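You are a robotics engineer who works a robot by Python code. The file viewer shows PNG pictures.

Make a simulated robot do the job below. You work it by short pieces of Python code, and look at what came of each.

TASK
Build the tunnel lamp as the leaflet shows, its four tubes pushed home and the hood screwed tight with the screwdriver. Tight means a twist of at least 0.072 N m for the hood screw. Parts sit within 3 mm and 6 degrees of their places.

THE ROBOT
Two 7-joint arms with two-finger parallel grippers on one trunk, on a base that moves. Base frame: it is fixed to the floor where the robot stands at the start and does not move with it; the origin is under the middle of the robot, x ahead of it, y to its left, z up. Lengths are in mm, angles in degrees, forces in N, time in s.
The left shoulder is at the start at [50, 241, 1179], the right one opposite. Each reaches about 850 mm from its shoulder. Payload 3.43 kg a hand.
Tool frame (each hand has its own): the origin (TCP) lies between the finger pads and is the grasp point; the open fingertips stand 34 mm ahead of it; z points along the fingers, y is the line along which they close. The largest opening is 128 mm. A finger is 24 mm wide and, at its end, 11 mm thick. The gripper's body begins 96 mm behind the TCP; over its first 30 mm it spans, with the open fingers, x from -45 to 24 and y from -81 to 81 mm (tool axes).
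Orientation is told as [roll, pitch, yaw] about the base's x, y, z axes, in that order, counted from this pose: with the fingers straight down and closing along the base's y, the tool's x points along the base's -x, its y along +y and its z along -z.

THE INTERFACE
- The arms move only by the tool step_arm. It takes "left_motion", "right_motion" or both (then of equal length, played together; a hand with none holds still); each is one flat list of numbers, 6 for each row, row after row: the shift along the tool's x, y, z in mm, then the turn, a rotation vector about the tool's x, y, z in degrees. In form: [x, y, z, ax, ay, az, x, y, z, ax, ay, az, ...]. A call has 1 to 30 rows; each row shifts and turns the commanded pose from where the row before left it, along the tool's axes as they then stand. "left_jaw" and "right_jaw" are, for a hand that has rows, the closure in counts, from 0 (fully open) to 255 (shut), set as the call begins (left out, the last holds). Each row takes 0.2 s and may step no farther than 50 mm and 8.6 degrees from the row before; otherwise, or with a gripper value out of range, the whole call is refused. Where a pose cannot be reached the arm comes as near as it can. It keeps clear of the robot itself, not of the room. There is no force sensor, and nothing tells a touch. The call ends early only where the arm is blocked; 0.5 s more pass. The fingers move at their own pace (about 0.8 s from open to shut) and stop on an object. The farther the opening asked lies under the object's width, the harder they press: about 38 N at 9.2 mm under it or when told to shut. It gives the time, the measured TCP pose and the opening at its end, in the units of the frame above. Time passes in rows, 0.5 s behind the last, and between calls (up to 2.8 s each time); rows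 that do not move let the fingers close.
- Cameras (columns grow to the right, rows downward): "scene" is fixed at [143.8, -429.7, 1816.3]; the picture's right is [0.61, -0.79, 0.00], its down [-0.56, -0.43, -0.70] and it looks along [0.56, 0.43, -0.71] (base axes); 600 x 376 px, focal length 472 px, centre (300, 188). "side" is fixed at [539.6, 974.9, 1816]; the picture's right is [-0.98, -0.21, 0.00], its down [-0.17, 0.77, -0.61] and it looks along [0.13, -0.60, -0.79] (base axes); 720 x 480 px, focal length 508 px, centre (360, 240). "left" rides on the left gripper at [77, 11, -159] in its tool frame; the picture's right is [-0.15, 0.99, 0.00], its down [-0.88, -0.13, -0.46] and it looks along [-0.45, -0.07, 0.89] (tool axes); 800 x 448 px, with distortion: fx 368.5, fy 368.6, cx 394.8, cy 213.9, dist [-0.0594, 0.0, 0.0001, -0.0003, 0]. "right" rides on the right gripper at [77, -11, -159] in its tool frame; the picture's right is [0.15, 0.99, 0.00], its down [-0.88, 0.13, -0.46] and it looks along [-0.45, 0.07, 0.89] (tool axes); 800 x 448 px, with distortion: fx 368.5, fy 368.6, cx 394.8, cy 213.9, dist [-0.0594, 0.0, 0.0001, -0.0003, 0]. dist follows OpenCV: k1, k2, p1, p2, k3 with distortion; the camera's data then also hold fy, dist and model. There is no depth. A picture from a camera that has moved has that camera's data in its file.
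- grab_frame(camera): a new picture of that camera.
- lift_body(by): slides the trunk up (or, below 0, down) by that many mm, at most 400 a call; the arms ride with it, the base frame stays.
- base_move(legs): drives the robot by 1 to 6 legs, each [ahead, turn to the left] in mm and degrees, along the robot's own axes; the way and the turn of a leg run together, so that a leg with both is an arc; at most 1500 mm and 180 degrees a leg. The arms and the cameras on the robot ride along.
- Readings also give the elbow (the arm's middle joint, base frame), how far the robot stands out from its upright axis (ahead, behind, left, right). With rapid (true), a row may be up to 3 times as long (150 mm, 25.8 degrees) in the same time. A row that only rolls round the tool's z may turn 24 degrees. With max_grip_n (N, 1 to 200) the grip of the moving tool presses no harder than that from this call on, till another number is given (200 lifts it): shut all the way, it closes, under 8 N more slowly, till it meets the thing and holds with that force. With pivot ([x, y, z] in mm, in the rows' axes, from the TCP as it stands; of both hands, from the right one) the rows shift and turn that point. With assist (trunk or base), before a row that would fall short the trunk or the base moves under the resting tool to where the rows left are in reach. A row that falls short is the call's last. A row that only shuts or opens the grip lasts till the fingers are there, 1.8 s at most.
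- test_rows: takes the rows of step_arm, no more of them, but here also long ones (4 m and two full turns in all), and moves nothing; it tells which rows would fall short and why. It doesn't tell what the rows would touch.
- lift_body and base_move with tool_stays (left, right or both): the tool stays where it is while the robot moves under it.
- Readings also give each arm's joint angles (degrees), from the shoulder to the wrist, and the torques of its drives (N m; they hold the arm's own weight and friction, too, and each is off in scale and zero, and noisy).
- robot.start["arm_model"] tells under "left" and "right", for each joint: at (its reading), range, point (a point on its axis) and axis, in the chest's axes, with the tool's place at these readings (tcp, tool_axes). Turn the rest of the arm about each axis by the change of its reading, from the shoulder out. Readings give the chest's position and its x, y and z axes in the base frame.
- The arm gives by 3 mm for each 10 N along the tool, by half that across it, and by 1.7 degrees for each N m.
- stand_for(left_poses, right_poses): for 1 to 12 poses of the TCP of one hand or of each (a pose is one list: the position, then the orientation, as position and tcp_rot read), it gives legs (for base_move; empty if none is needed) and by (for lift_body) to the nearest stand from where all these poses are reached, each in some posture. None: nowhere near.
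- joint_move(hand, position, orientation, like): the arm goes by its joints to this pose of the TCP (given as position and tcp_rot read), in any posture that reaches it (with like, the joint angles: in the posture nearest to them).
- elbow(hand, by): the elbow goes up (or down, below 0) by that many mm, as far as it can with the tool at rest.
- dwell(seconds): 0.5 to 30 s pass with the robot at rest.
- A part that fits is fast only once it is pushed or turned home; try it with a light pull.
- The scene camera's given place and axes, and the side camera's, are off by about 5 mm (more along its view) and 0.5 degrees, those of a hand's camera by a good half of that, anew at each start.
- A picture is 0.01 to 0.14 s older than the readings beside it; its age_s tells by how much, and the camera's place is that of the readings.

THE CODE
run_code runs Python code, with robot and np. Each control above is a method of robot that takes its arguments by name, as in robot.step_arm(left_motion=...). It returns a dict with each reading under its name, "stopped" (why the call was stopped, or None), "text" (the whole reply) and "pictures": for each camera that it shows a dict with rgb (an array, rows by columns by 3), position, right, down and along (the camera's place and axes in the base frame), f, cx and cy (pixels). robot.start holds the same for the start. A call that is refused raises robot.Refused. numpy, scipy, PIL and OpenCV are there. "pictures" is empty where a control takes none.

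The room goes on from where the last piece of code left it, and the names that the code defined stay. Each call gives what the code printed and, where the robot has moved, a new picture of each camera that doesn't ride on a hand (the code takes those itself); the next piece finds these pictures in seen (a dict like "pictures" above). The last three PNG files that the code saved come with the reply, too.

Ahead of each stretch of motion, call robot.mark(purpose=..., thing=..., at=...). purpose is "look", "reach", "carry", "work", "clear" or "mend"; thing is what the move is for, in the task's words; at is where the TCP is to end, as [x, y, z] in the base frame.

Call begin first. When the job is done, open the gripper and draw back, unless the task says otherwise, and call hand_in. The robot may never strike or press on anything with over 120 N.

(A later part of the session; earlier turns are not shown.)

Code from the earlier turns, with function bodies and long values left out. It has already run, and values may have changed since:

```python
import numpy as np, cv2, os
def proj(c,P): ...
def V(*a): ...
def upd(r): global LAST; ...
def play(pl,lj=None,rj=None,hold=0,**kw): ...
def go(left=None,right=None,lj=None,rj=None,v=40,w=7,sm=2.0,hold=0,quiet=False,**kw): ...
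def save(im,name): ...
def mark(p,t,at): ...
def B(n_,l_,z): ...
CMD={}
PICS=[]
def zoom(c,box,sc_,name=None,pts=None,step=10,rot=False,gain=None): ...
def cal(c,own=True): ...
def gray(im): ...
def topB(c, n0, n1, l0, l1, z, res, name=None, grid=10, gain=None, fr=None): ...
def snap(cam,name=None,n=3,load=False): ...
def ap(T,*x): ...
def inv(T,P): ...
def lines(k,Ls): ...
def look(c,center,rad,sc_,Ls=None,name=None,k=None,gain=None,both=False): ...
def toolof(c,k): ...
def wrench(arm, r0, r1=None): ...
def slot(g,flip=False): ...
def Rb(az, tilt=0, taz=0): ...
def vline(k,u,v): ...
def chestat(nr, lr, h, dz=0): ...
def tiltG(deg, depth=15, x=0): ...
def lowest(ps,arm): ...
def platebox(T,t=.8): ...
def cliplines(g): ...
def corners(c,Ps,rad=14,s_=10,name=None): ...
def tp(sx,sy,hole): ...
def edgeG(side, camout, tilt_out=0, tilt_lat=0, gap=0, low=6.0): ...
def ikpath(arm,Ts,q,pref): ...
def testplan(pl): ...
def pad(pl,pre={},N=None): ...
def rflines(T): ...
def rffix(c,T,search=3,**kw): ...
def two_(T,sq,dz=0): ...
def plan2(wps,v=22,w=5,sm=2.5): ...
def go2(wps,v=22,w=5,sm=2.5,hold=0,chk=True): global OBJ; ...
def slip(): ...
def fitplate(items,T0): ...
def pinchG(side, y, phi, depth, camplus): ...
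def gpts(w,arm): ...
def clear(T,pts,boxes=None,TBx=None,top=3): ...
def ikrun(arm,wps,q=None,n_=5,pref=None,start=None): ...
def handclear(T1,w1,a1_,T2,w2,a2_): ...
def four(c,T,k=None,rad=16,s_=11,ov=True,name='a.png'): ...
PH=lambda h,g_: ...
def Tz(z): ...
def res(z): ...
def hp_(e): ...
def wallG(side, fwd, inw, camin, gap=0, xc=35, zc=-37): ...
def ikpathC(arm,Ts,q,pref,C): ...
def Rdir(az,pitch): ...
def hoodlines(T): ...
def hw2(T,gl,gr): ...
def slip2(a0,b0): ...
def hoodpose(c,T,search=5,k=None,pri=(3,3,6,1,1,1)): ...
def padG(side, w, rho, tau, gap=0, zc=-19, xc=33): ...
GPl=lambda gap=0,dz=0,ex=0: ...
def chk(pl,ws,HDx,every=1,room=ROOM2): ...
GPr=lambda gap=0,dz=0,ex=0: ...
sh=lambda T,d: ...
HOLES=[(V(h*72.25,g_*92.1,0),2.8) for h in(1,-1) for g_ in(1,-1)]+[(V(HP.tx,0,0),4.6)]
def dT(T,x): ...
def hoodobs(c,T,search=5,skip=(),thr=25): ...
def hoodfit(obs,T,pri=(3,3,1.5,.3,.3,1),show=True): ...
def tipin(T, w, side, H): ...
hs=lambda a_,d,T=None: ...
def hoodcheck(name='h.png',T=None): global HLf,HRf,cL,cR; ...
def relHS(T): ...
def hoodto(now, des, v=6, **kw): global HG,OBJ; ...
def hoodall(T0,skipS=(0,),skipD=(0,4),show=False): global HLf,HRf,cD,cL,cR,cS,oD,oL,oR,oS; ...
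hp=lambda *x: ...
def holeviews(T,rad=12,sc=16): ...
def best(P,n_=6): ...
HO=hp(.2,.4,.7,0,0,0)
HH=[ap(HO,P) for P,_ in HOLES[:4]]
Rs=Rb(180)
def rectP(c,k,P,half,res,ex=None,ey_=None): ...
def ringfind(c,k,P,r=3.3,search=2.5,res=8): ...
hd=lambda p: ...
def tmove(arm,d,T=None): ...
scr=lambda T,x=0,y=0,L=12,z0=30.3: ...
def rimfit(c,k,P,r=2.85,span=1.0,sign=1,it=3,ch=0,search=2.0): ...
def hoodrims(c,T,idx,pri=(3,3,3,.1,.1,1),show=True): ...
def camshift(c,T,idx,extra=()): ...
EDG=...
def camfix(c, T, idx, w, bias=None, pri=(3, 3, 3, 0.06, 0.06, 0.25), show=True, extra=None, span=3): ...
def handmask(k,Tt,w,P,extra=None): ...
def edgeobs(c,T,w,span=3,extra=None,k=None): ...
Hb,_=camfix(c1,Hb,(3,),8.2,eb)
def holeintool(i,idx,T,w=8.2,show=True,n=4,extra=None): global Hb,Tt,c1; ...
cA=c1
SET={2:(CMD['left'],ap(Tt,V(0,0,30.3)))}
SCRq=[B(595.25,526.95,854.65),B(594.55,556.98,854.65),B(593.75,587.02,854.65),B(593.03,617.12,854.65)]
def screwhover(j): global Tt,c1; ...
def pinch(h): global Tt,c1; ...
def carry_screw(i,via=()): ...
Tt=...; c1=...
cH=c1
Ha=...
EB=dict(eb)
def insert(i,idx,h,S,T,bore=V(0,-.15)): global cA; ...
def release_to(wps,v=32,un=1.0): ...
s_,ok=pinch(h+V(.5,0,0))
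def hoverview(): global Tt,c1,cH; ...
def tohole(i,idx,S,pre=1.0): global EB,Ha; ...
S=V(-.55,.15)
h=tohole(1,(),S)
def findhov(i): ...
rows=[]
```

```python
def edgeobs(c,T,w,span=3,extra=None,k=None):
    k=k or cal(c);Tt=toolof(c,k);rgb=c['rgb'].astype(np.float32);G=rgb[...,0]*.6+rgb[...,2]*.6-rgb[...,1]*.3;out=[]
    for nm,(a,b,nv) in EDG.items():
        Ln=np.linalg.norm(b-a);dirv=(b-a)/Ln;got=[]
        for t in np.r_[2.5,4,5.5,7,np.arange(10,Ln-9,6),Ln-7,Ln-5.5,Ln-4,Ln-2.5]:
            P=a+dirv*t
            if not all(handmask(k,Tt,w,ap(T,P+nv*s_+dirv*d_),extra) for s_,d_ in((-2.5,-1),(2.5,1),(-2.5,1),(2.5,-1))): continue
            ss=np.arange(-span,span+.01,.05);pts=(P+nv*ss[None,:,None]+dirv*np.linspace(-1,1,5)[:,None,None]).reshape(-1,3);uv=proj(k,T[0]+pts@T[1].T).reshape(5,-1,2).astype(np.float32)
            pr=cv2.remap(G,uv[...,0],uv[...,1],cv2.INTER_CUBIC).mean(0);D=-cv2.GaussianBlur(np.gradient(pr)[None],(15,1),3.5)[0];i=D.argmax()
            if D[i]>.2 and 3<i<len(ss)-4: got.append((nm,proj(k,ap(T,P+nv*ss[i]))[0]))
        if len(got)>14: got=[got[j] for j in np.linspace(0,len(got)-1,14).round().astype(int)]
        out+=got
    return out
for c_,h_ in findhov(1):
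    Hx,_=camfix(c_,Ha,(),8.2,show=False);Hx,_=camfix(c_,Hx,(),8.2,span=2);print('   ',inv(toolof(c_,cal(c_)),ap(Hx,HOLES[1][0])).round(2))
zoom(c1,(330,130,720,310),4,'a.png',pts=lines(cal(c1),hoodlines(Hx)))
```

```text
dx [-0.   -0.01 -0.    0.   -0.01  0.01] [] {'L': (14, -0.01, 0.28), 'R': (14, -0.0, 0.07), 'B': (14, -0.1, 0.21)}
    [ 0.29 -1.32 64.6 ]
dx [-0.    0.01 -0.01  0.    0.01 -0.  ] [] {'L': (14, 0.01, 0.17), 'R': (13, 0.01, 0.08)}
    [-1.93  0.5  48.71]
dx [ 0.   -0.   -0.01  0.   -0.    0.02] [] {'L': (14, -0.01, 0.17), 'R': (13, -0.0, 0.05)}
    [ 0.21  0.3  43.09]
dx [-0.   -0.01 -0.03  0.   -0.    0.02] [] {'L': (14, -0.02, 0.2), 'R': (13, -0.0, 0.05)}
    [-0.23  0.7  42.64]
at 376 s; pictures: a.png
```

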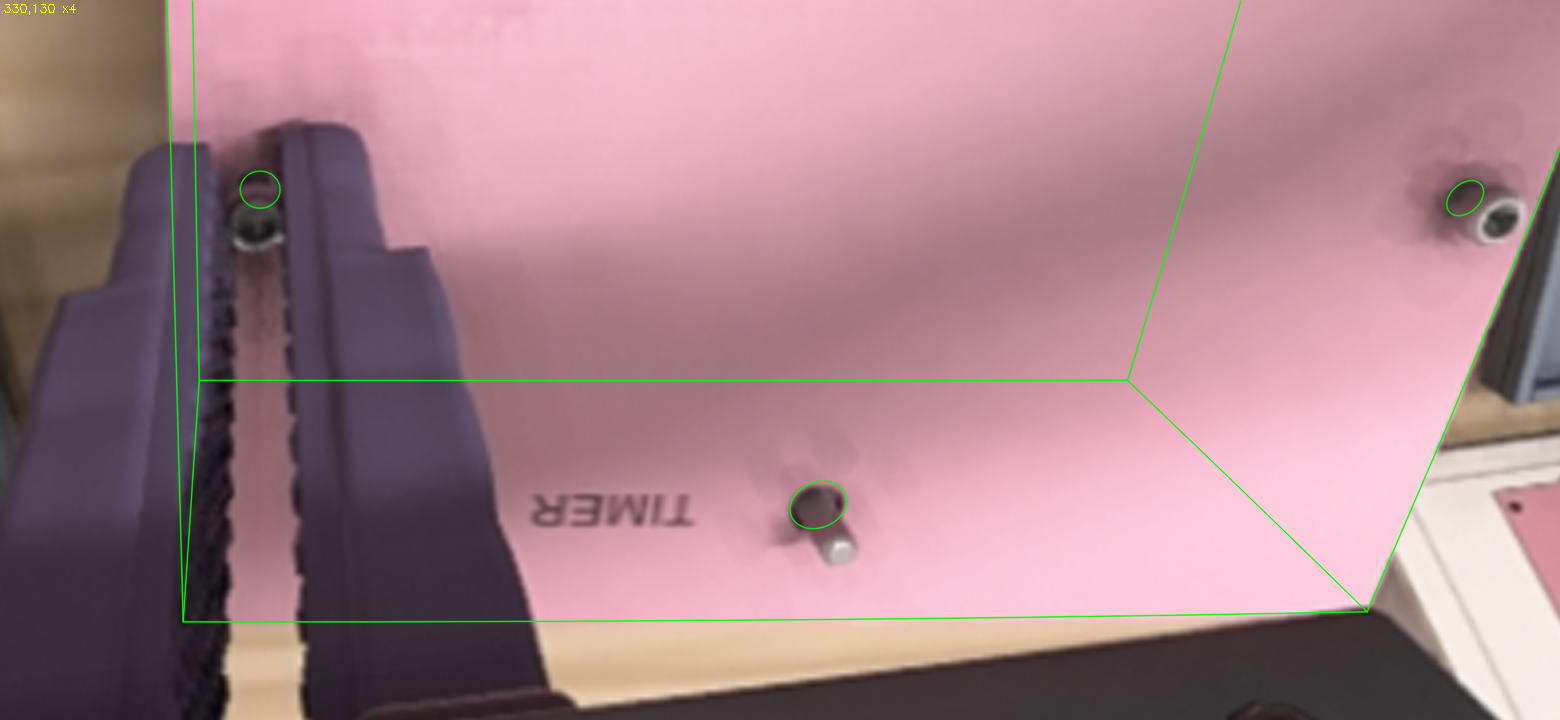

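```python
def handmask(k,Tt,w,P,extra=None):
    o=inv(Tt,V(*k['position']));p=inv(Tt,P);ts=np.linspace(.05,.995,200)[:,None];X=o+(p-o)*ts
    fin=(abs(X[:,0])<13.5)&(abs(X[:,1])<w/2+np.where(X[:,2]<14,23,13))&(X[:,2]<35.5)&(X[:,2]>-100)
    if w>25: fin&=abs(X[:,1])>w/2-3
    body=(X[:,0]<23)&(X[:,0]>-48)&(abs(X[:,1])<84)&(X[:,2]<-97)
    ex=extra(X) if extra else False
    uv=proj(k,P)[0];return not(fin|body|ex).any() and 5<uv[0]<795 and 5<uv[1]<443 and (P-V(*k['position']))@V(*k['along'])>40
def patchshift(c0,H0,c,H,P,half=9,res=5,search=3):
    a,_=rectP(c0,cal(c0),ap(H0,P),half,res,H0[1][:,0],H0[1][:,1]);b,_=rectP(c,cal(c),ap(H,P),half+search,res,H[1][:,0],H[1][:,1])
    hp_=lambda im:(lambda g:g-cv2.GaussianBlur(g,(0,0),3*res))(gray(im).astype(np.float32))
    r=cv2.matchTemplate(hp_(b),hp_(a),cv2.TM_CCOEFF_NORMED);_,m,_,(i,j)=cv2.minMaxLoc(r);N=r.shape[0];i=min(max(i,1),N-2);j=min(max(j,1),N-2)
    return V(i+(r[j,i-1]-r[j,i+1])/(2*(r[j,i-1]-2*r[j,i]+r[j,i+1])),j+(r[j-1,i]-r[j+1,i])/(2*(r[j-1,i]-2*r[j,i]+r[j+1,i])))/res-search,round(m,2)
for c_,h_ in findhov(1):
    Hx,_=camfix(c_,Ha,(),8.2,show=False);Hx,_=camfix(c_,Hx,(),8.2,span=2);print('   ',inv(toolof(c_,cal(c_)),ap(Hx,HOLES[1][0])).round(2),patchshift(cH,Ha,c_,Hx,V(127.5,-35,0),14))
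```

```text
dx [-0.01 -0.   -0.01  0.01 -0.01 -0.  ] [] {'L': (14, -0.02, 0.28), 'R': (14, 0.0, 0.06), 'B': (14, 0.02, 0.2)}
    [ 0.3  -1.33 64.61] (array([-0.16, -0.15]), 0.95)
dx [ 0.14 -0.04  0.02  0.   -0.01  0.08] [] {'L': (14, -0.04, 0.33), 'R': (13, 0.01, 0.06), 'B': (14, 0.02, 0.21)}
    [-1.19  0.67 48.65] (array([-0.16, -0.28]), 0.68)
dx [ 0.01  0.   -0.01 -0.    0.    0.01] [] {'L': (14, 0.01, 0.14), 'R': (13, 0.0, 0.05), 'B': (14, -0.04, 0.21)}
    [ 0.35  0.33 43.07] (array([-0.08, -0.31]), 0.7)
dx [ 0.02 -0.    0.01 -0.    0.    0.01] [] {'L': (14, -0.04, 0.2), 'R': (13, 0.0, 0.06), 'B': (14, 0.02, 0.24)}
    [-0.39  0.68 42.61] (array([-0.22, -0.43]), 0.7)
at 376 s; pictures: none, as the robot has not moved
```

```python
mark('mend','hood screw',HH[1]+V(0,0,39))
r1=LAST
play({'left':[tmove('left',(0,0,-3.0)),tmove('left',(.35,.5,-3.2)),tmove('left',(.35,.5,-3.2)),tmove('left',(.35,.5,-1.6)),tmove('left',(.35,.5,-1.2))]});print(wrench('left',r1)[:3])
h=holeintool(1,(),Ha)
save(np.hstack([look(cA,ap(toolof(cA,cal(cA)),V(0,0,40)),22,14,[],gain=(10,200)),look(c1,ap(Tt,V(0,0,40)),22,14,[],gain=(10,200))]),'a.png')
```

```text
[ 2.2 -1.  -2.5]
dx [-0.01  0.    0.01  0.01 -0.01 -0.02] [] {'L': (14, 0.0, 0.11), 'R': (13, 0.0, 0.09), 'B': (14, 0.01, 0.2)}
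hole in tool [-0.19  0.22 42.49] tilt [-0.09  0.29]
at 377 s; pictures: scene, side, a.png
```

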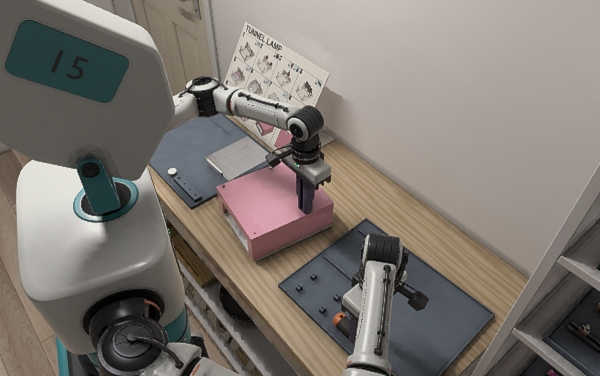

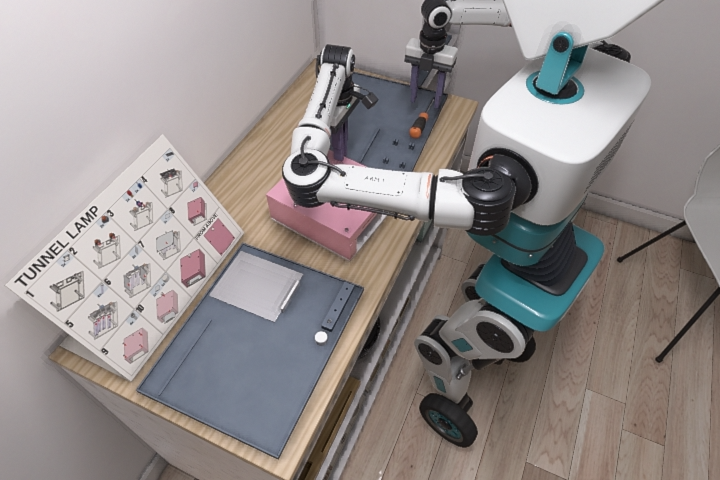

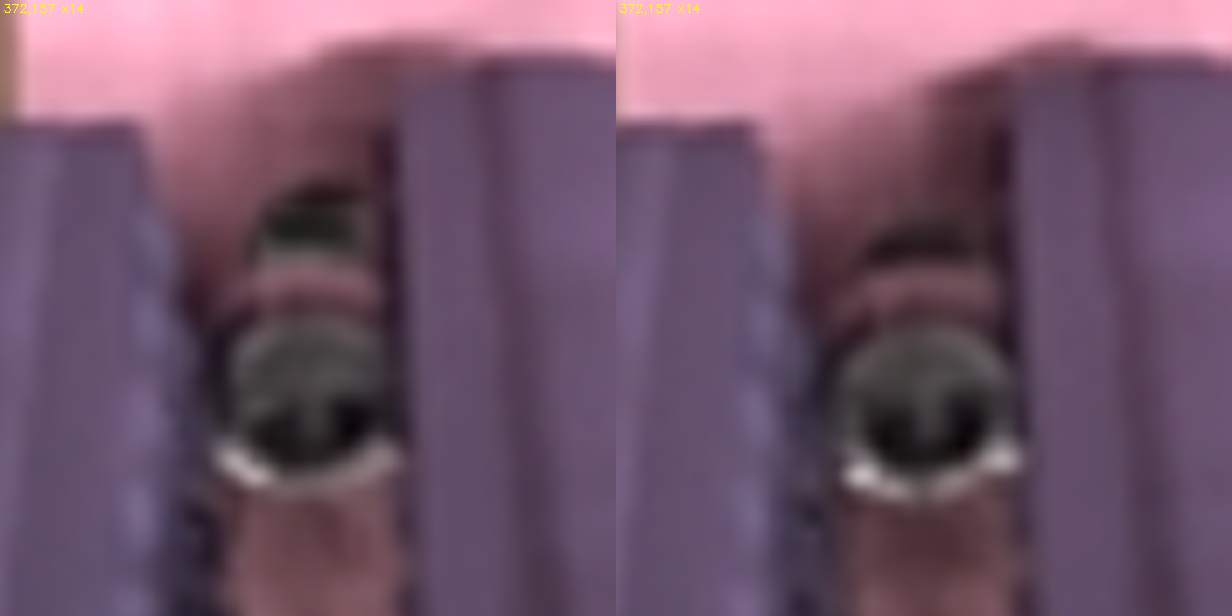

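```python
play({'left':[tmove('left',(0,0,-3.0)),tmove('left',(-.9,0,-3.4)),tmove('left',(-.9,0,-3.4))]});print(wrench('left',r1)[:3])
r2=LAST
h=holeintool(1,(),Ha)
save(np.hstack([look(cA,ap(toolof(cA,cal(cA)),V(0,0,40)),22,14,[],gain=(10,200)),look(c1,ap(Tt,V(0,0,40)),22,14,[],gain=(10,200))]),'a.png')
```

```text
[-0.2  0.8 -7.8]
dx [ 0.01 -0.02  0.02 -0.    0.01  0.05] [] {'L': (14, 0.0, 0.2), 'R': (13, -0.01, 0.07), 'B': (14, -0.04, 0.26)}
hole in tool [-0.56  0.18 42.61] tilt [0.04 0.03]
at 378 s; pictures: scene, side, a.png
```

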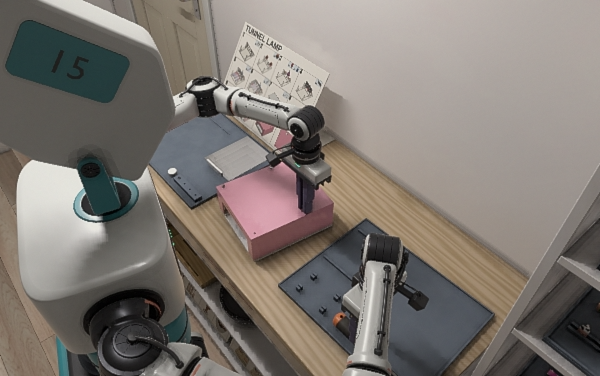

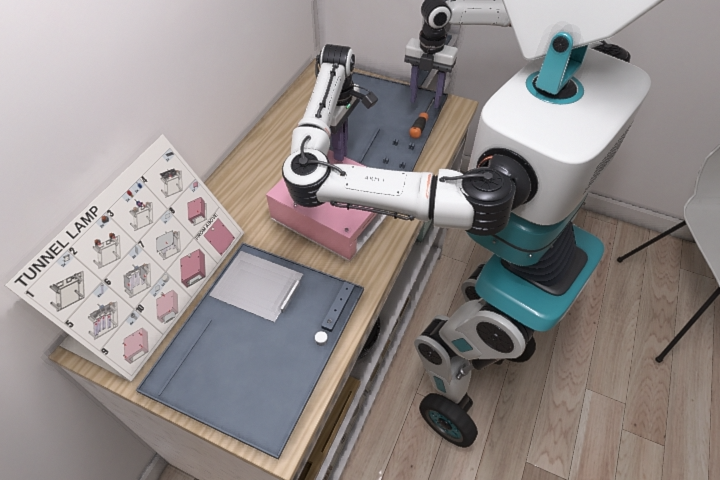

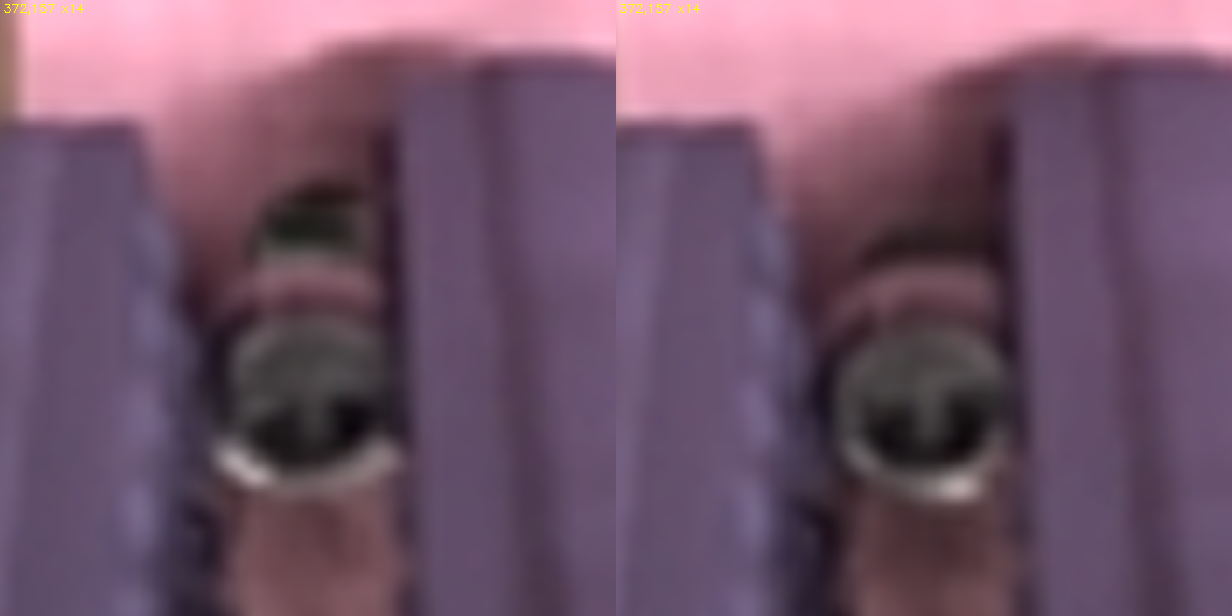

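```python
play({'left':[tmove('left',(-.5,0,-.4)),tmove('left',(-.95,0,-.3)),tmove('left',(-.95,0,.6)),tmove('left',(-.95,0,1.3))]});print(wrench('left',r2)[:3])
h=holeintool(1,(),Ha)
save(np.hstack([look(cA,ap(toolof(cA,cal(cA)),V(0,0,40)),22,14,[],gain=(10,200)),look(c1,ap(Tt,V(0,0,40)),22,14,[],gain=(10,200))]),'a.png')
```

```text
[ 0.7 -1.2  0.1]
dx [-0.06 -0.02 -0.03 -0.    0.    0.06] [] {'L': (14, -0.02, 0.29), 'R': (13, -0.0, 0.07), 'B': (14, -0.06, 0.24)}
hole in tool [ 1.31  0.42 41.72] tilt [-0.01 -0.11]
at 379 s; pictures: scene, side, a.png
```

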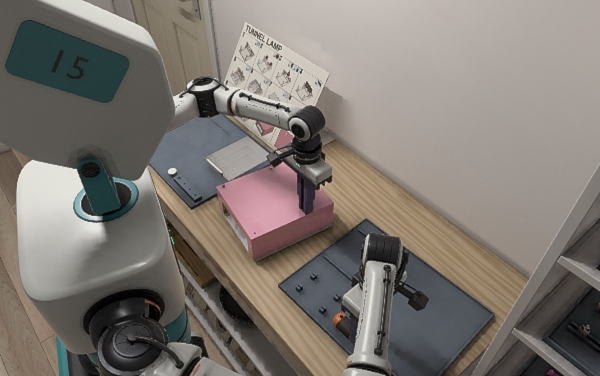

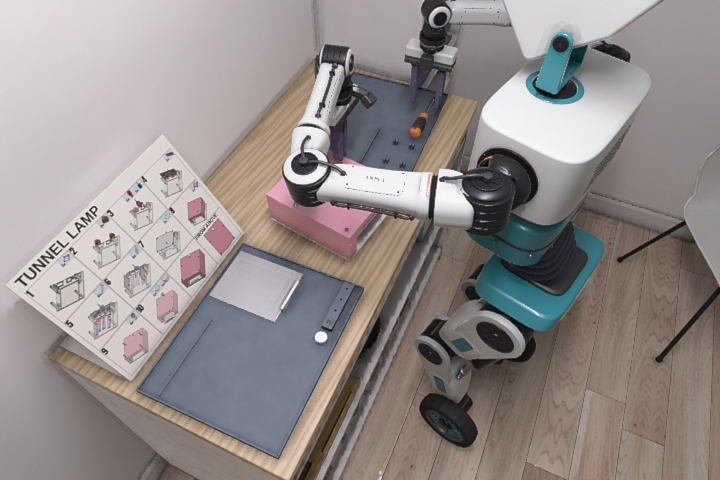

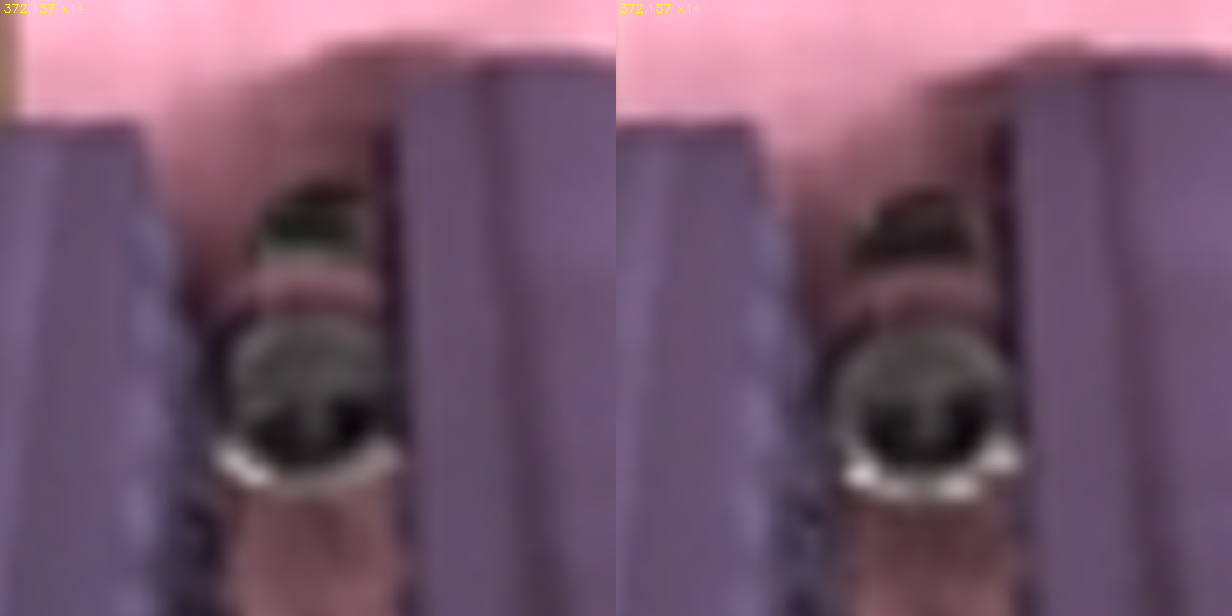

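```python
mark('carry','hood screw',HH[1]+V(0,0,39))
play({'left':[tmove('left',(.15,0,1.5)),tmove('left',(.3,0,3.1)),tmove('left',(.3,0,4.1))]});print(wrench('left',r2)[:3])
h=holeintool(1,(),Ha);SET[1]=(CMD['left'],ap(Tt,V(S[0],S[1],30.3)))
save(np.hstack([look(cA,ap(toolof(cA,cal(cA)),V(0,0,40)),22,14,[],gain=(10,200)),look(c1,ap(Tt,V(0,0,40)),22,14,[],gain=(10,200))]),'a.png')
```

```text
[-1.6 -2.   2.1]
dx [-0.07 -0.05  0.02 -0.   -0.    0.09] [] {'L': (14, -0.05, 0.27), 'R': (13, -0.01, 0.06), 'B': (12, -0.01, 0.2)}
hole in tool [ 0.3   0.28 37.89] tilt [-0.02 -0.08]
at 379 s; pictures: scene, side, a.png
```

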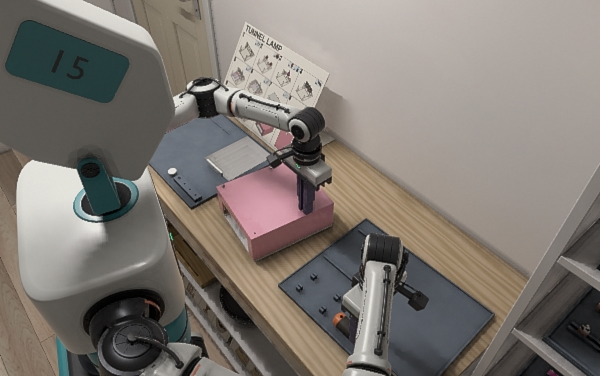

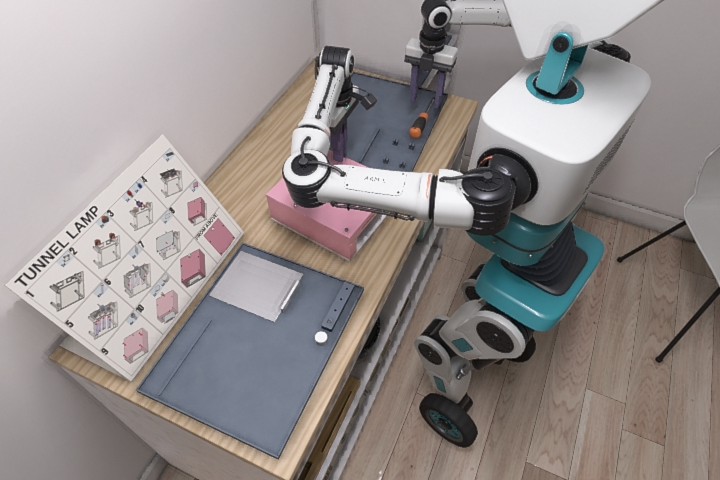

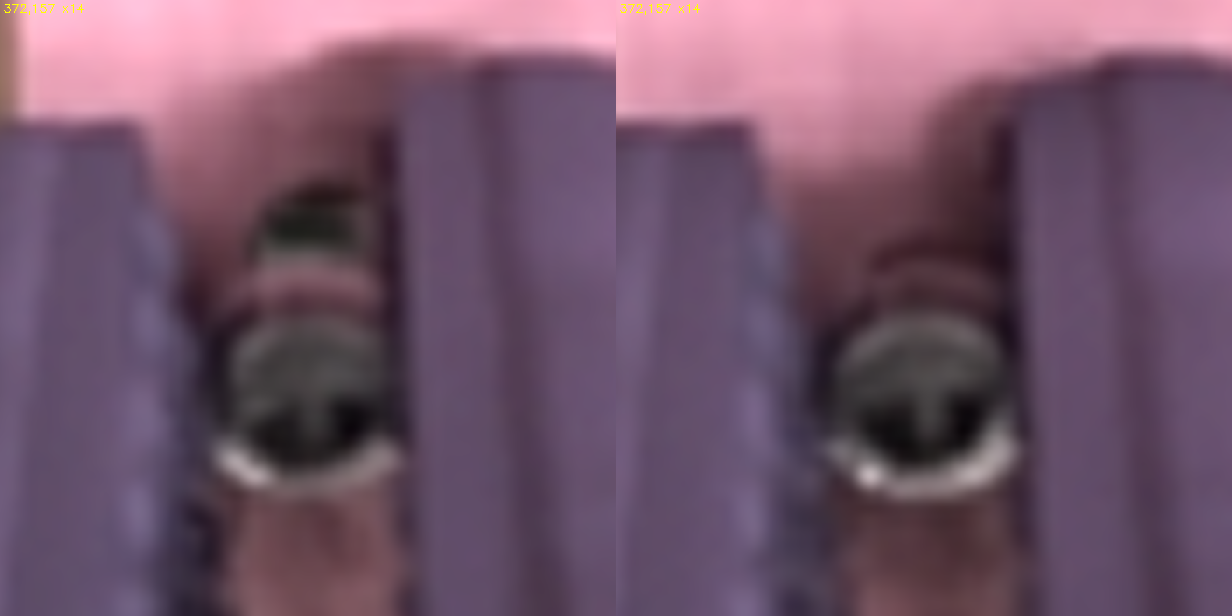

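```python
mark('reach','hood screw',SCRq[3]+V(0,0,31))
release_to([(HH[1]+B(-12,25,74),Rs),(B(655,480,1005),Rs),(SCRq[3]+B(10,-25,100),Rs),(SCRq[3]+V(0,0,62),Rs),(SCRq[3]+V(0,0,41),Rs,12)],v=40,un=.6)
h=screwhover(3)
cS=snap('scene')
save(np.hstack([look(c1,SCRq[3],40,8,[]),look(cS,HH[1],20,16,[])]),'a.png')
```

```text
L [594.5 618.6 896.3] w 16.5 err [1.4 1.5 0.6] [-0.1 -0.  -0. ] q [ 72 114 -87 132  86 -75  34] elb [ 344  766 1212] t 384.0
shift [0.72 0.29 0.44] res [-0.   0.   0.   0.1  0.  -0.2] head in tool [ 0.64 -0.86 40.96]
at 384 s; pictures: scene, side, a.png
```

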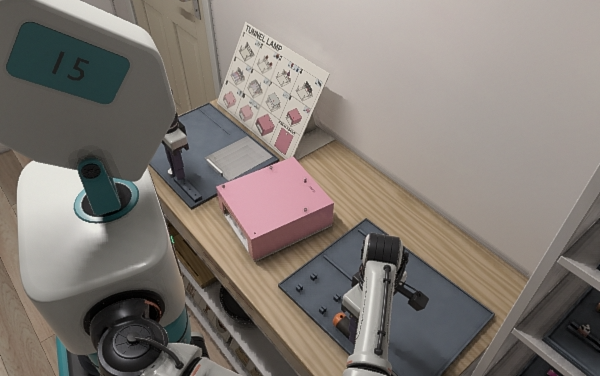

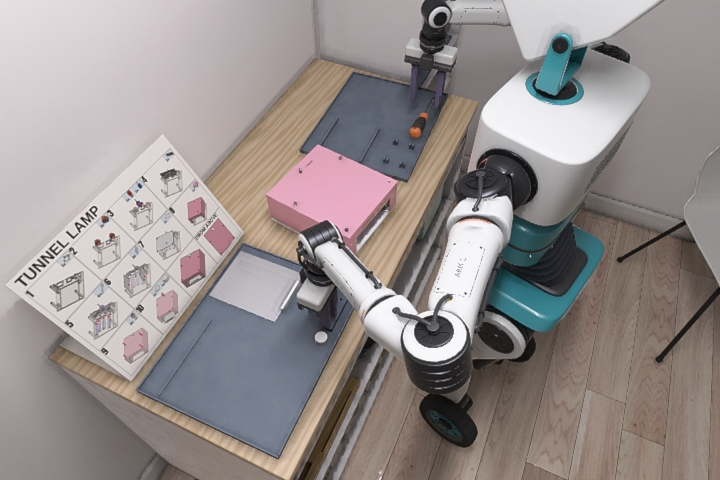

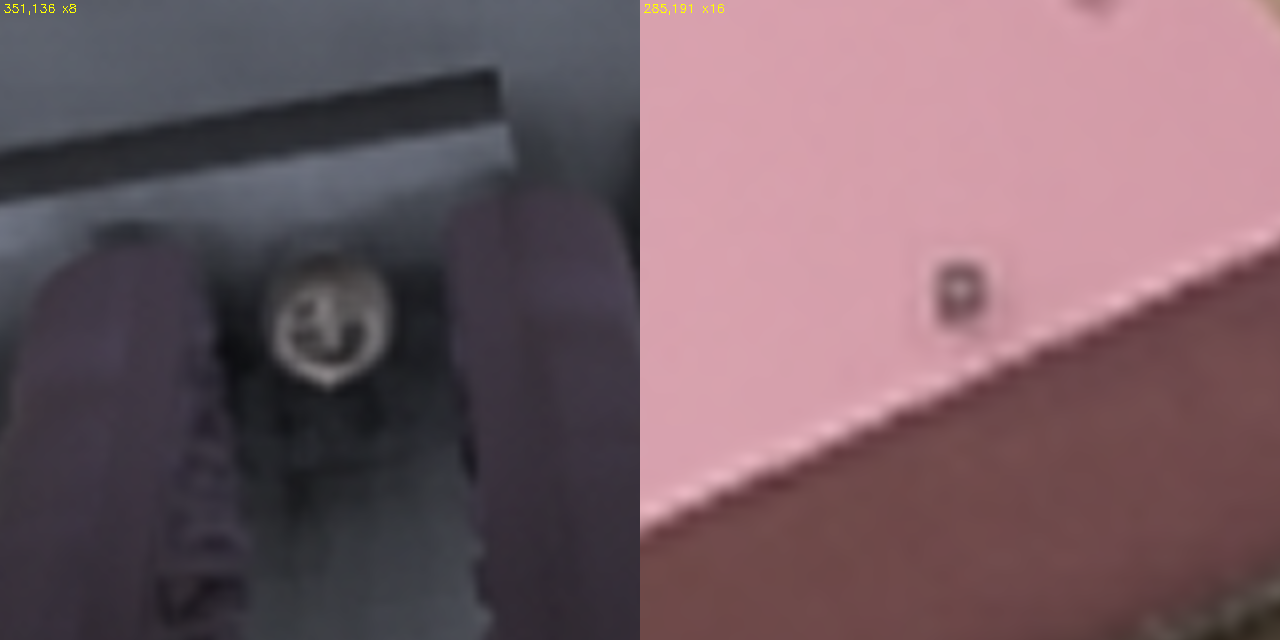

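```python
s_,ok=pinch(h+V(.2,0,-.3))
if ok:
    carry_screw(3,[B(612,470,1010),B(612,300,1006)]);hoverview()
```

```text
press [-0.8  0.   4. ]
L [593.6 617.4 885.2] w 7.8 err [1.4 1.1 0.8] [ 0.   0.  -0.1] q [ 72 113 -89 132  84 -73  35] elb [ 347  765 1209] t 387.7
press [ 0.3 -0.4  2.4]
head [ 0.37 -0.   30.3 ]
L [611.9 252.9 991.5] w 7.8 err [-0.7  1.7  2.2] [-0.  -0.1 -0.1] q [  88   35  -78  124   94 -100  104] elb [ 663  545 1174] t 392.1
at 392 s; pictures: scene, side, h.png, a.png
```

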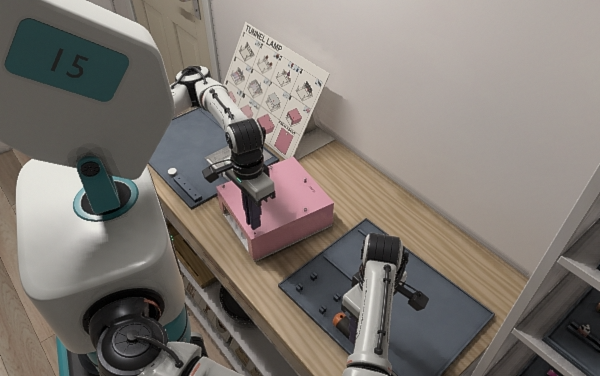

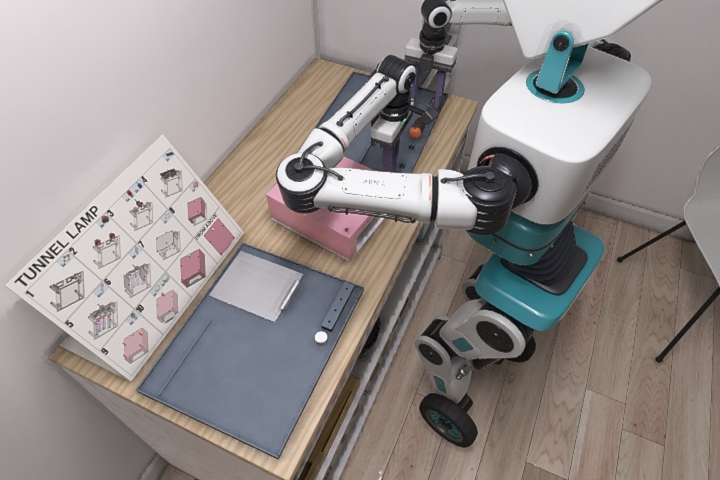

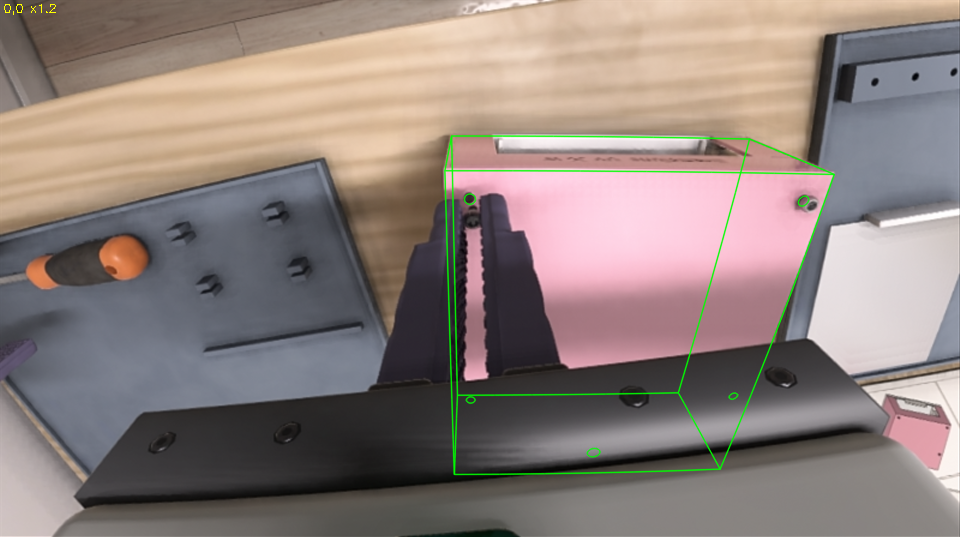

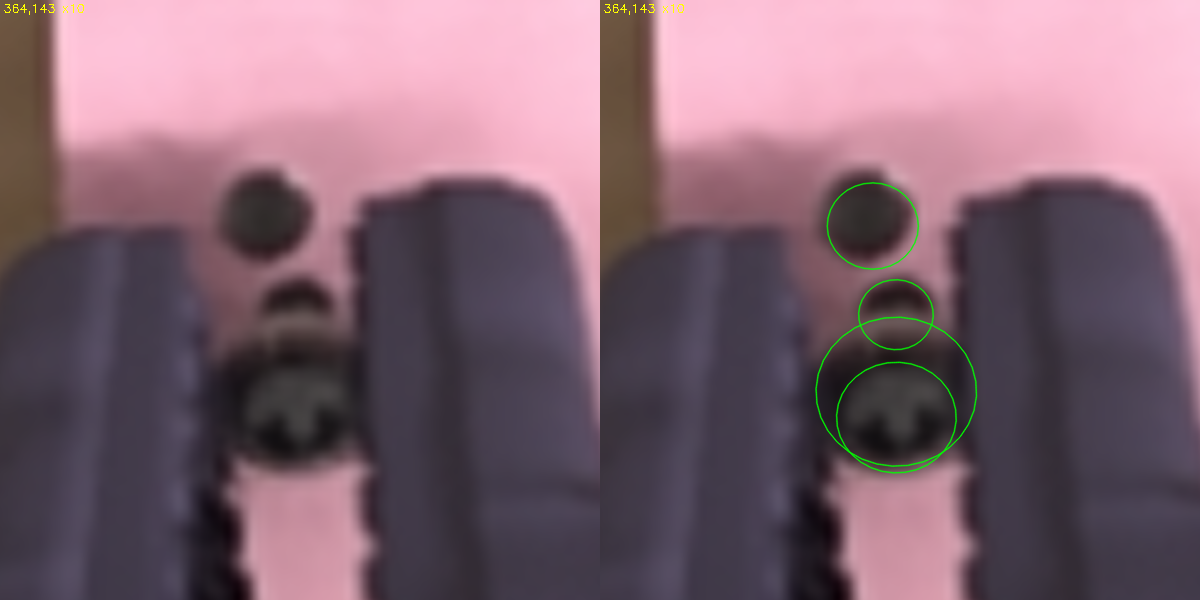

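```python
S=V(.35,.1);h=tohole(3,(),S+V(.5,.25),pre=.5)
r0=LAST;cA=c1;d=h[:2]+V(-.55,-.35)-S;z=h[2];print(d)
if np.abs(d).max()<2.5 and z>47:
    play({'left':[tmove('left',(d[0],d[1],max(z-47.8,0))),tmove('left',(d[0],d[1],z-46.8)),tmove('left',(d[0],d[1],z-44.3))]});print('f',wrench('left',r0)[:3])
    h=holeintool(3,(),Ha)
    save(np.hstack([look(cA,ap(toolof(cA,cal(cA)),V(0,0,40)),22,14,[],gain=(10,200)),look(c1,ap(Tt,V(0,0,40)),22,14,hoodlines(Hb),gain=(10,200))]),'a.png')
```

```text
dx [ 0.02 -0.01  0.02  0.   -0.01 -0.  ] [(3, [-0.0, -0.0])] {'L': (14, -0.0, 0.57), 'R': (5, -0.02, 0.04), 'F': (14, 0.02, 0.08)}
{'F': 0.5800000000000001, 'B': 0.6499999999999999, 'L': 0.17, 'R': 0.15000000000000002}
[ 0.12 -2.   64.76]
L [612.6 250.3 973.2] w 7.8 err [-0.3  1.6  0.2] [ 0.   0.  -0.1] q [ 86  35 -80 124  92 -99 104] elb [ 665  541 1164] t 393.4
dx [ 0.01  0.01 -0.   -0.    0.01  0.  ] [] {'L': (14, 0.03, 0.14), 'R': (3, -0.0, 0.0), 'F': (14, -0.01, 0.05)}
hole in tool [-0.24  0.58 47.55] tilt [0.02 0.02]
[-1.14  0.13]
f [ 1.  -0.3  1.2]
dx [ 0.01  0.02 -0.01 -0.    0.    0.01] [] {'L': (14, -0.02, 0.18), 'R': (3, -0.0, 0.0), 'F': (14, -0.0, 0.08)}
hole in tool [ 1.11  0.97 44.19] tilt [-0.    0.03]
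at 394 s; pictures: scene, side, a.png
```

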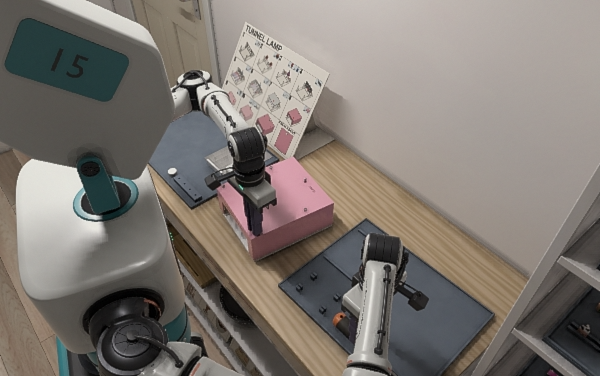

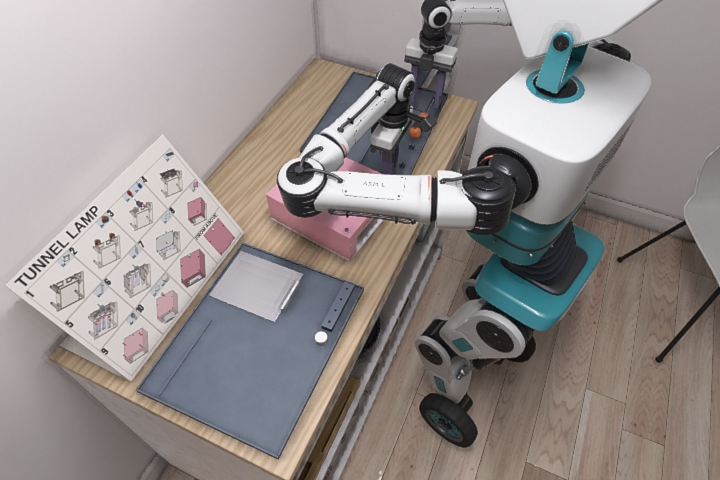

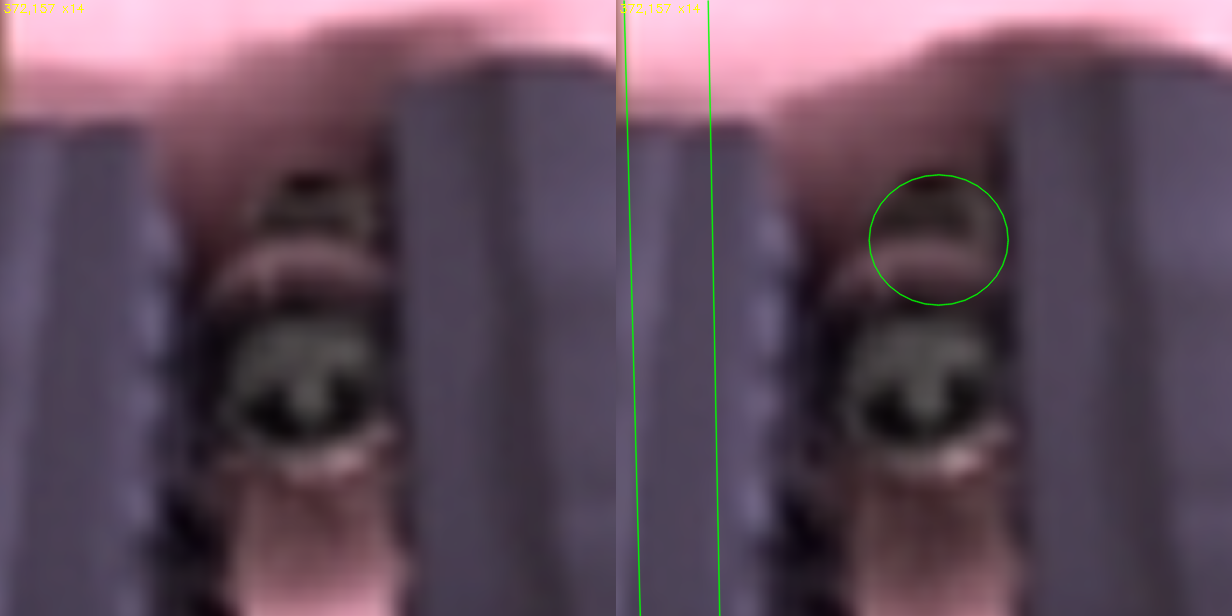

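```python
play({'left':[tmove('left',(-.2,.25,1)),tmove('left',(-.2,.25,2.2)),tmove('left',(-.2,.25,3.0))]});print('f',wrench('left',r0)[:3])
h=holeintool(3,(),Ha)
if h[2]<41.9:
    dz=h[2]-37.4;play({'left':[tmove('left',(0,0,dz*.4)),tmove('left',(0,0,dz*.8)),tmove('left',(0,0,dz))]});print('f',wrench('left',r0)[:3])
    h=holeintool(3,(),Ha);SET[3]=(CMD['left'],ap(Tt,V(S[0],S[1],30.3)))
save(np.hstack([look(cA,ap(toolof(cA,cal(cA)),V(0,0,40)),22,14,[],gain=(10,200)),look(c1,ap(Tt,V(0,0,40)),22,14,hoodlines(Hb),gain=(10,200))]),'a.png')
```

```text
f [ 0.1 -1.3  2. ]
dx [-0.01  0.11  0.01  0.   -0.01  0.04] [] {'L': (14, -0.03, 0.17), 'R': (3, -0.0, 0.04), 'F': (14, 0.02, 0.07)}
hole in tool [ 1.26  0.41 41.87] tilt [0.03 0.05]
f [-1.8  1.1  6.9]
dx [-0.01 -0.01  0.01  0.   -0.    0.01] [] {'L': (14, -0.03, 0.19), 'R': (2, -0.0, 0.03), 'F': (14, -0.01, 0.08)}
hole in tool [ 0.57  0.2  38.35] tilt [ 0.02 -0.02]
at 396 s; pictures: scene, side, a.png
```

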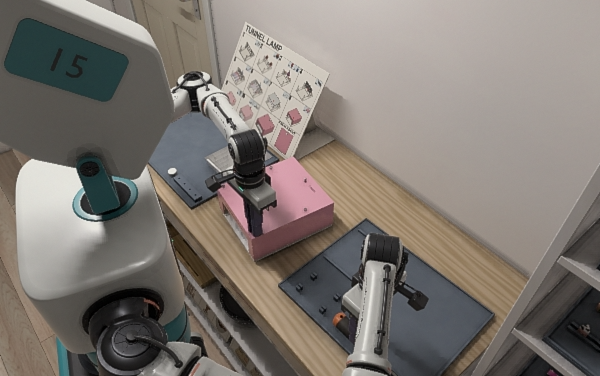

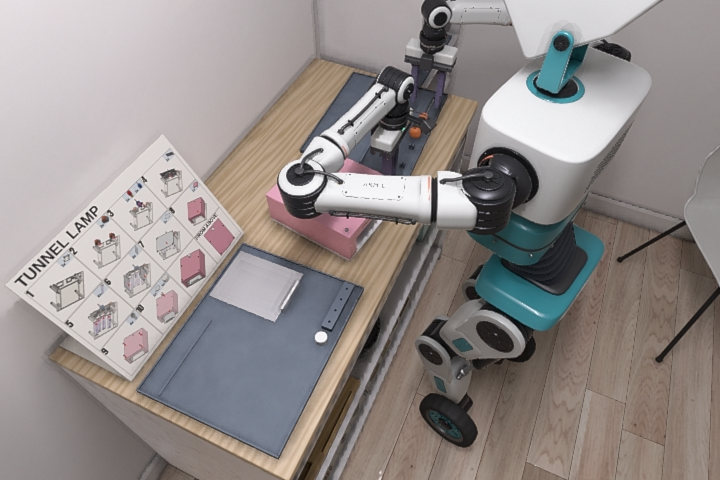

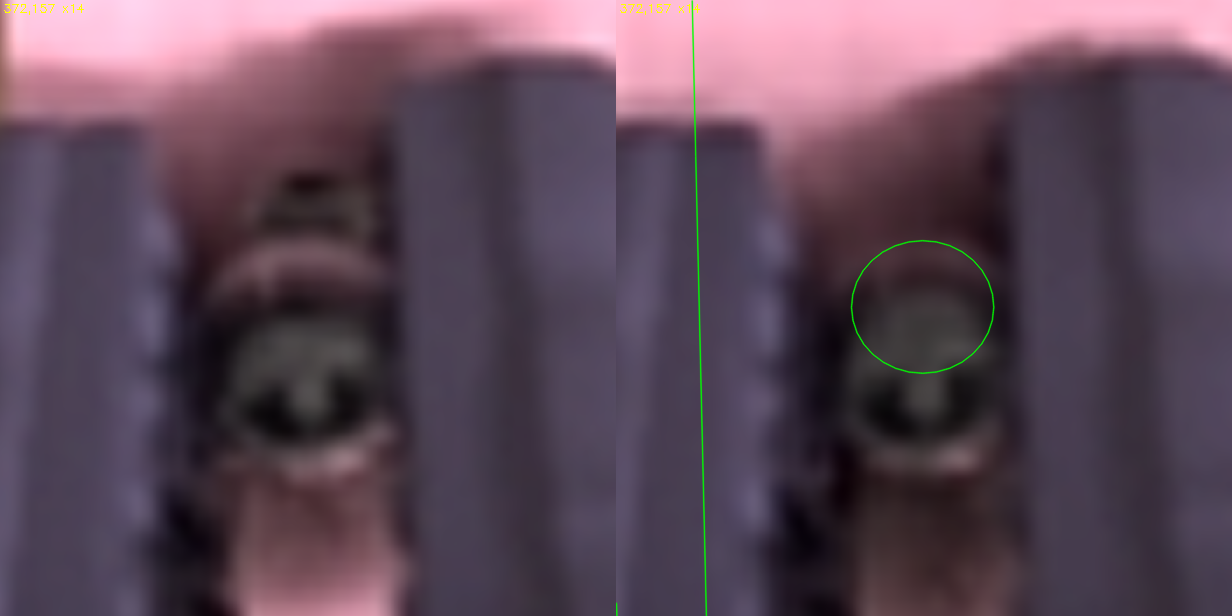

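```python
cR=snap('right',n=6);cRh=cR
def drvlines(Tb,prof):
    # Tb: origin at the butt, x along the axis toward the tip
    out=[]
    for s_,r_ in prof: out.append(np.array([ap(Tb,V(s_,r_*np.cos(t),r_*np.sin(t))) for t in np.linspace(0,2*np.pi,33)]))
    return out
a=topB(cR,620,680,-215,5,853,6,grid=10);b=topB(PICS[182],620,680,-225,-5,847,6,grid=10);c_=topB(cH,620,680,-215,5,853,6,grid=10)
save(np.vstack([a,c_,b]),'a.png')
zoom(cR,(330,100,450,290),6,'b.png')
```

```text
at 396 s; pictures: a.png, b.png
```

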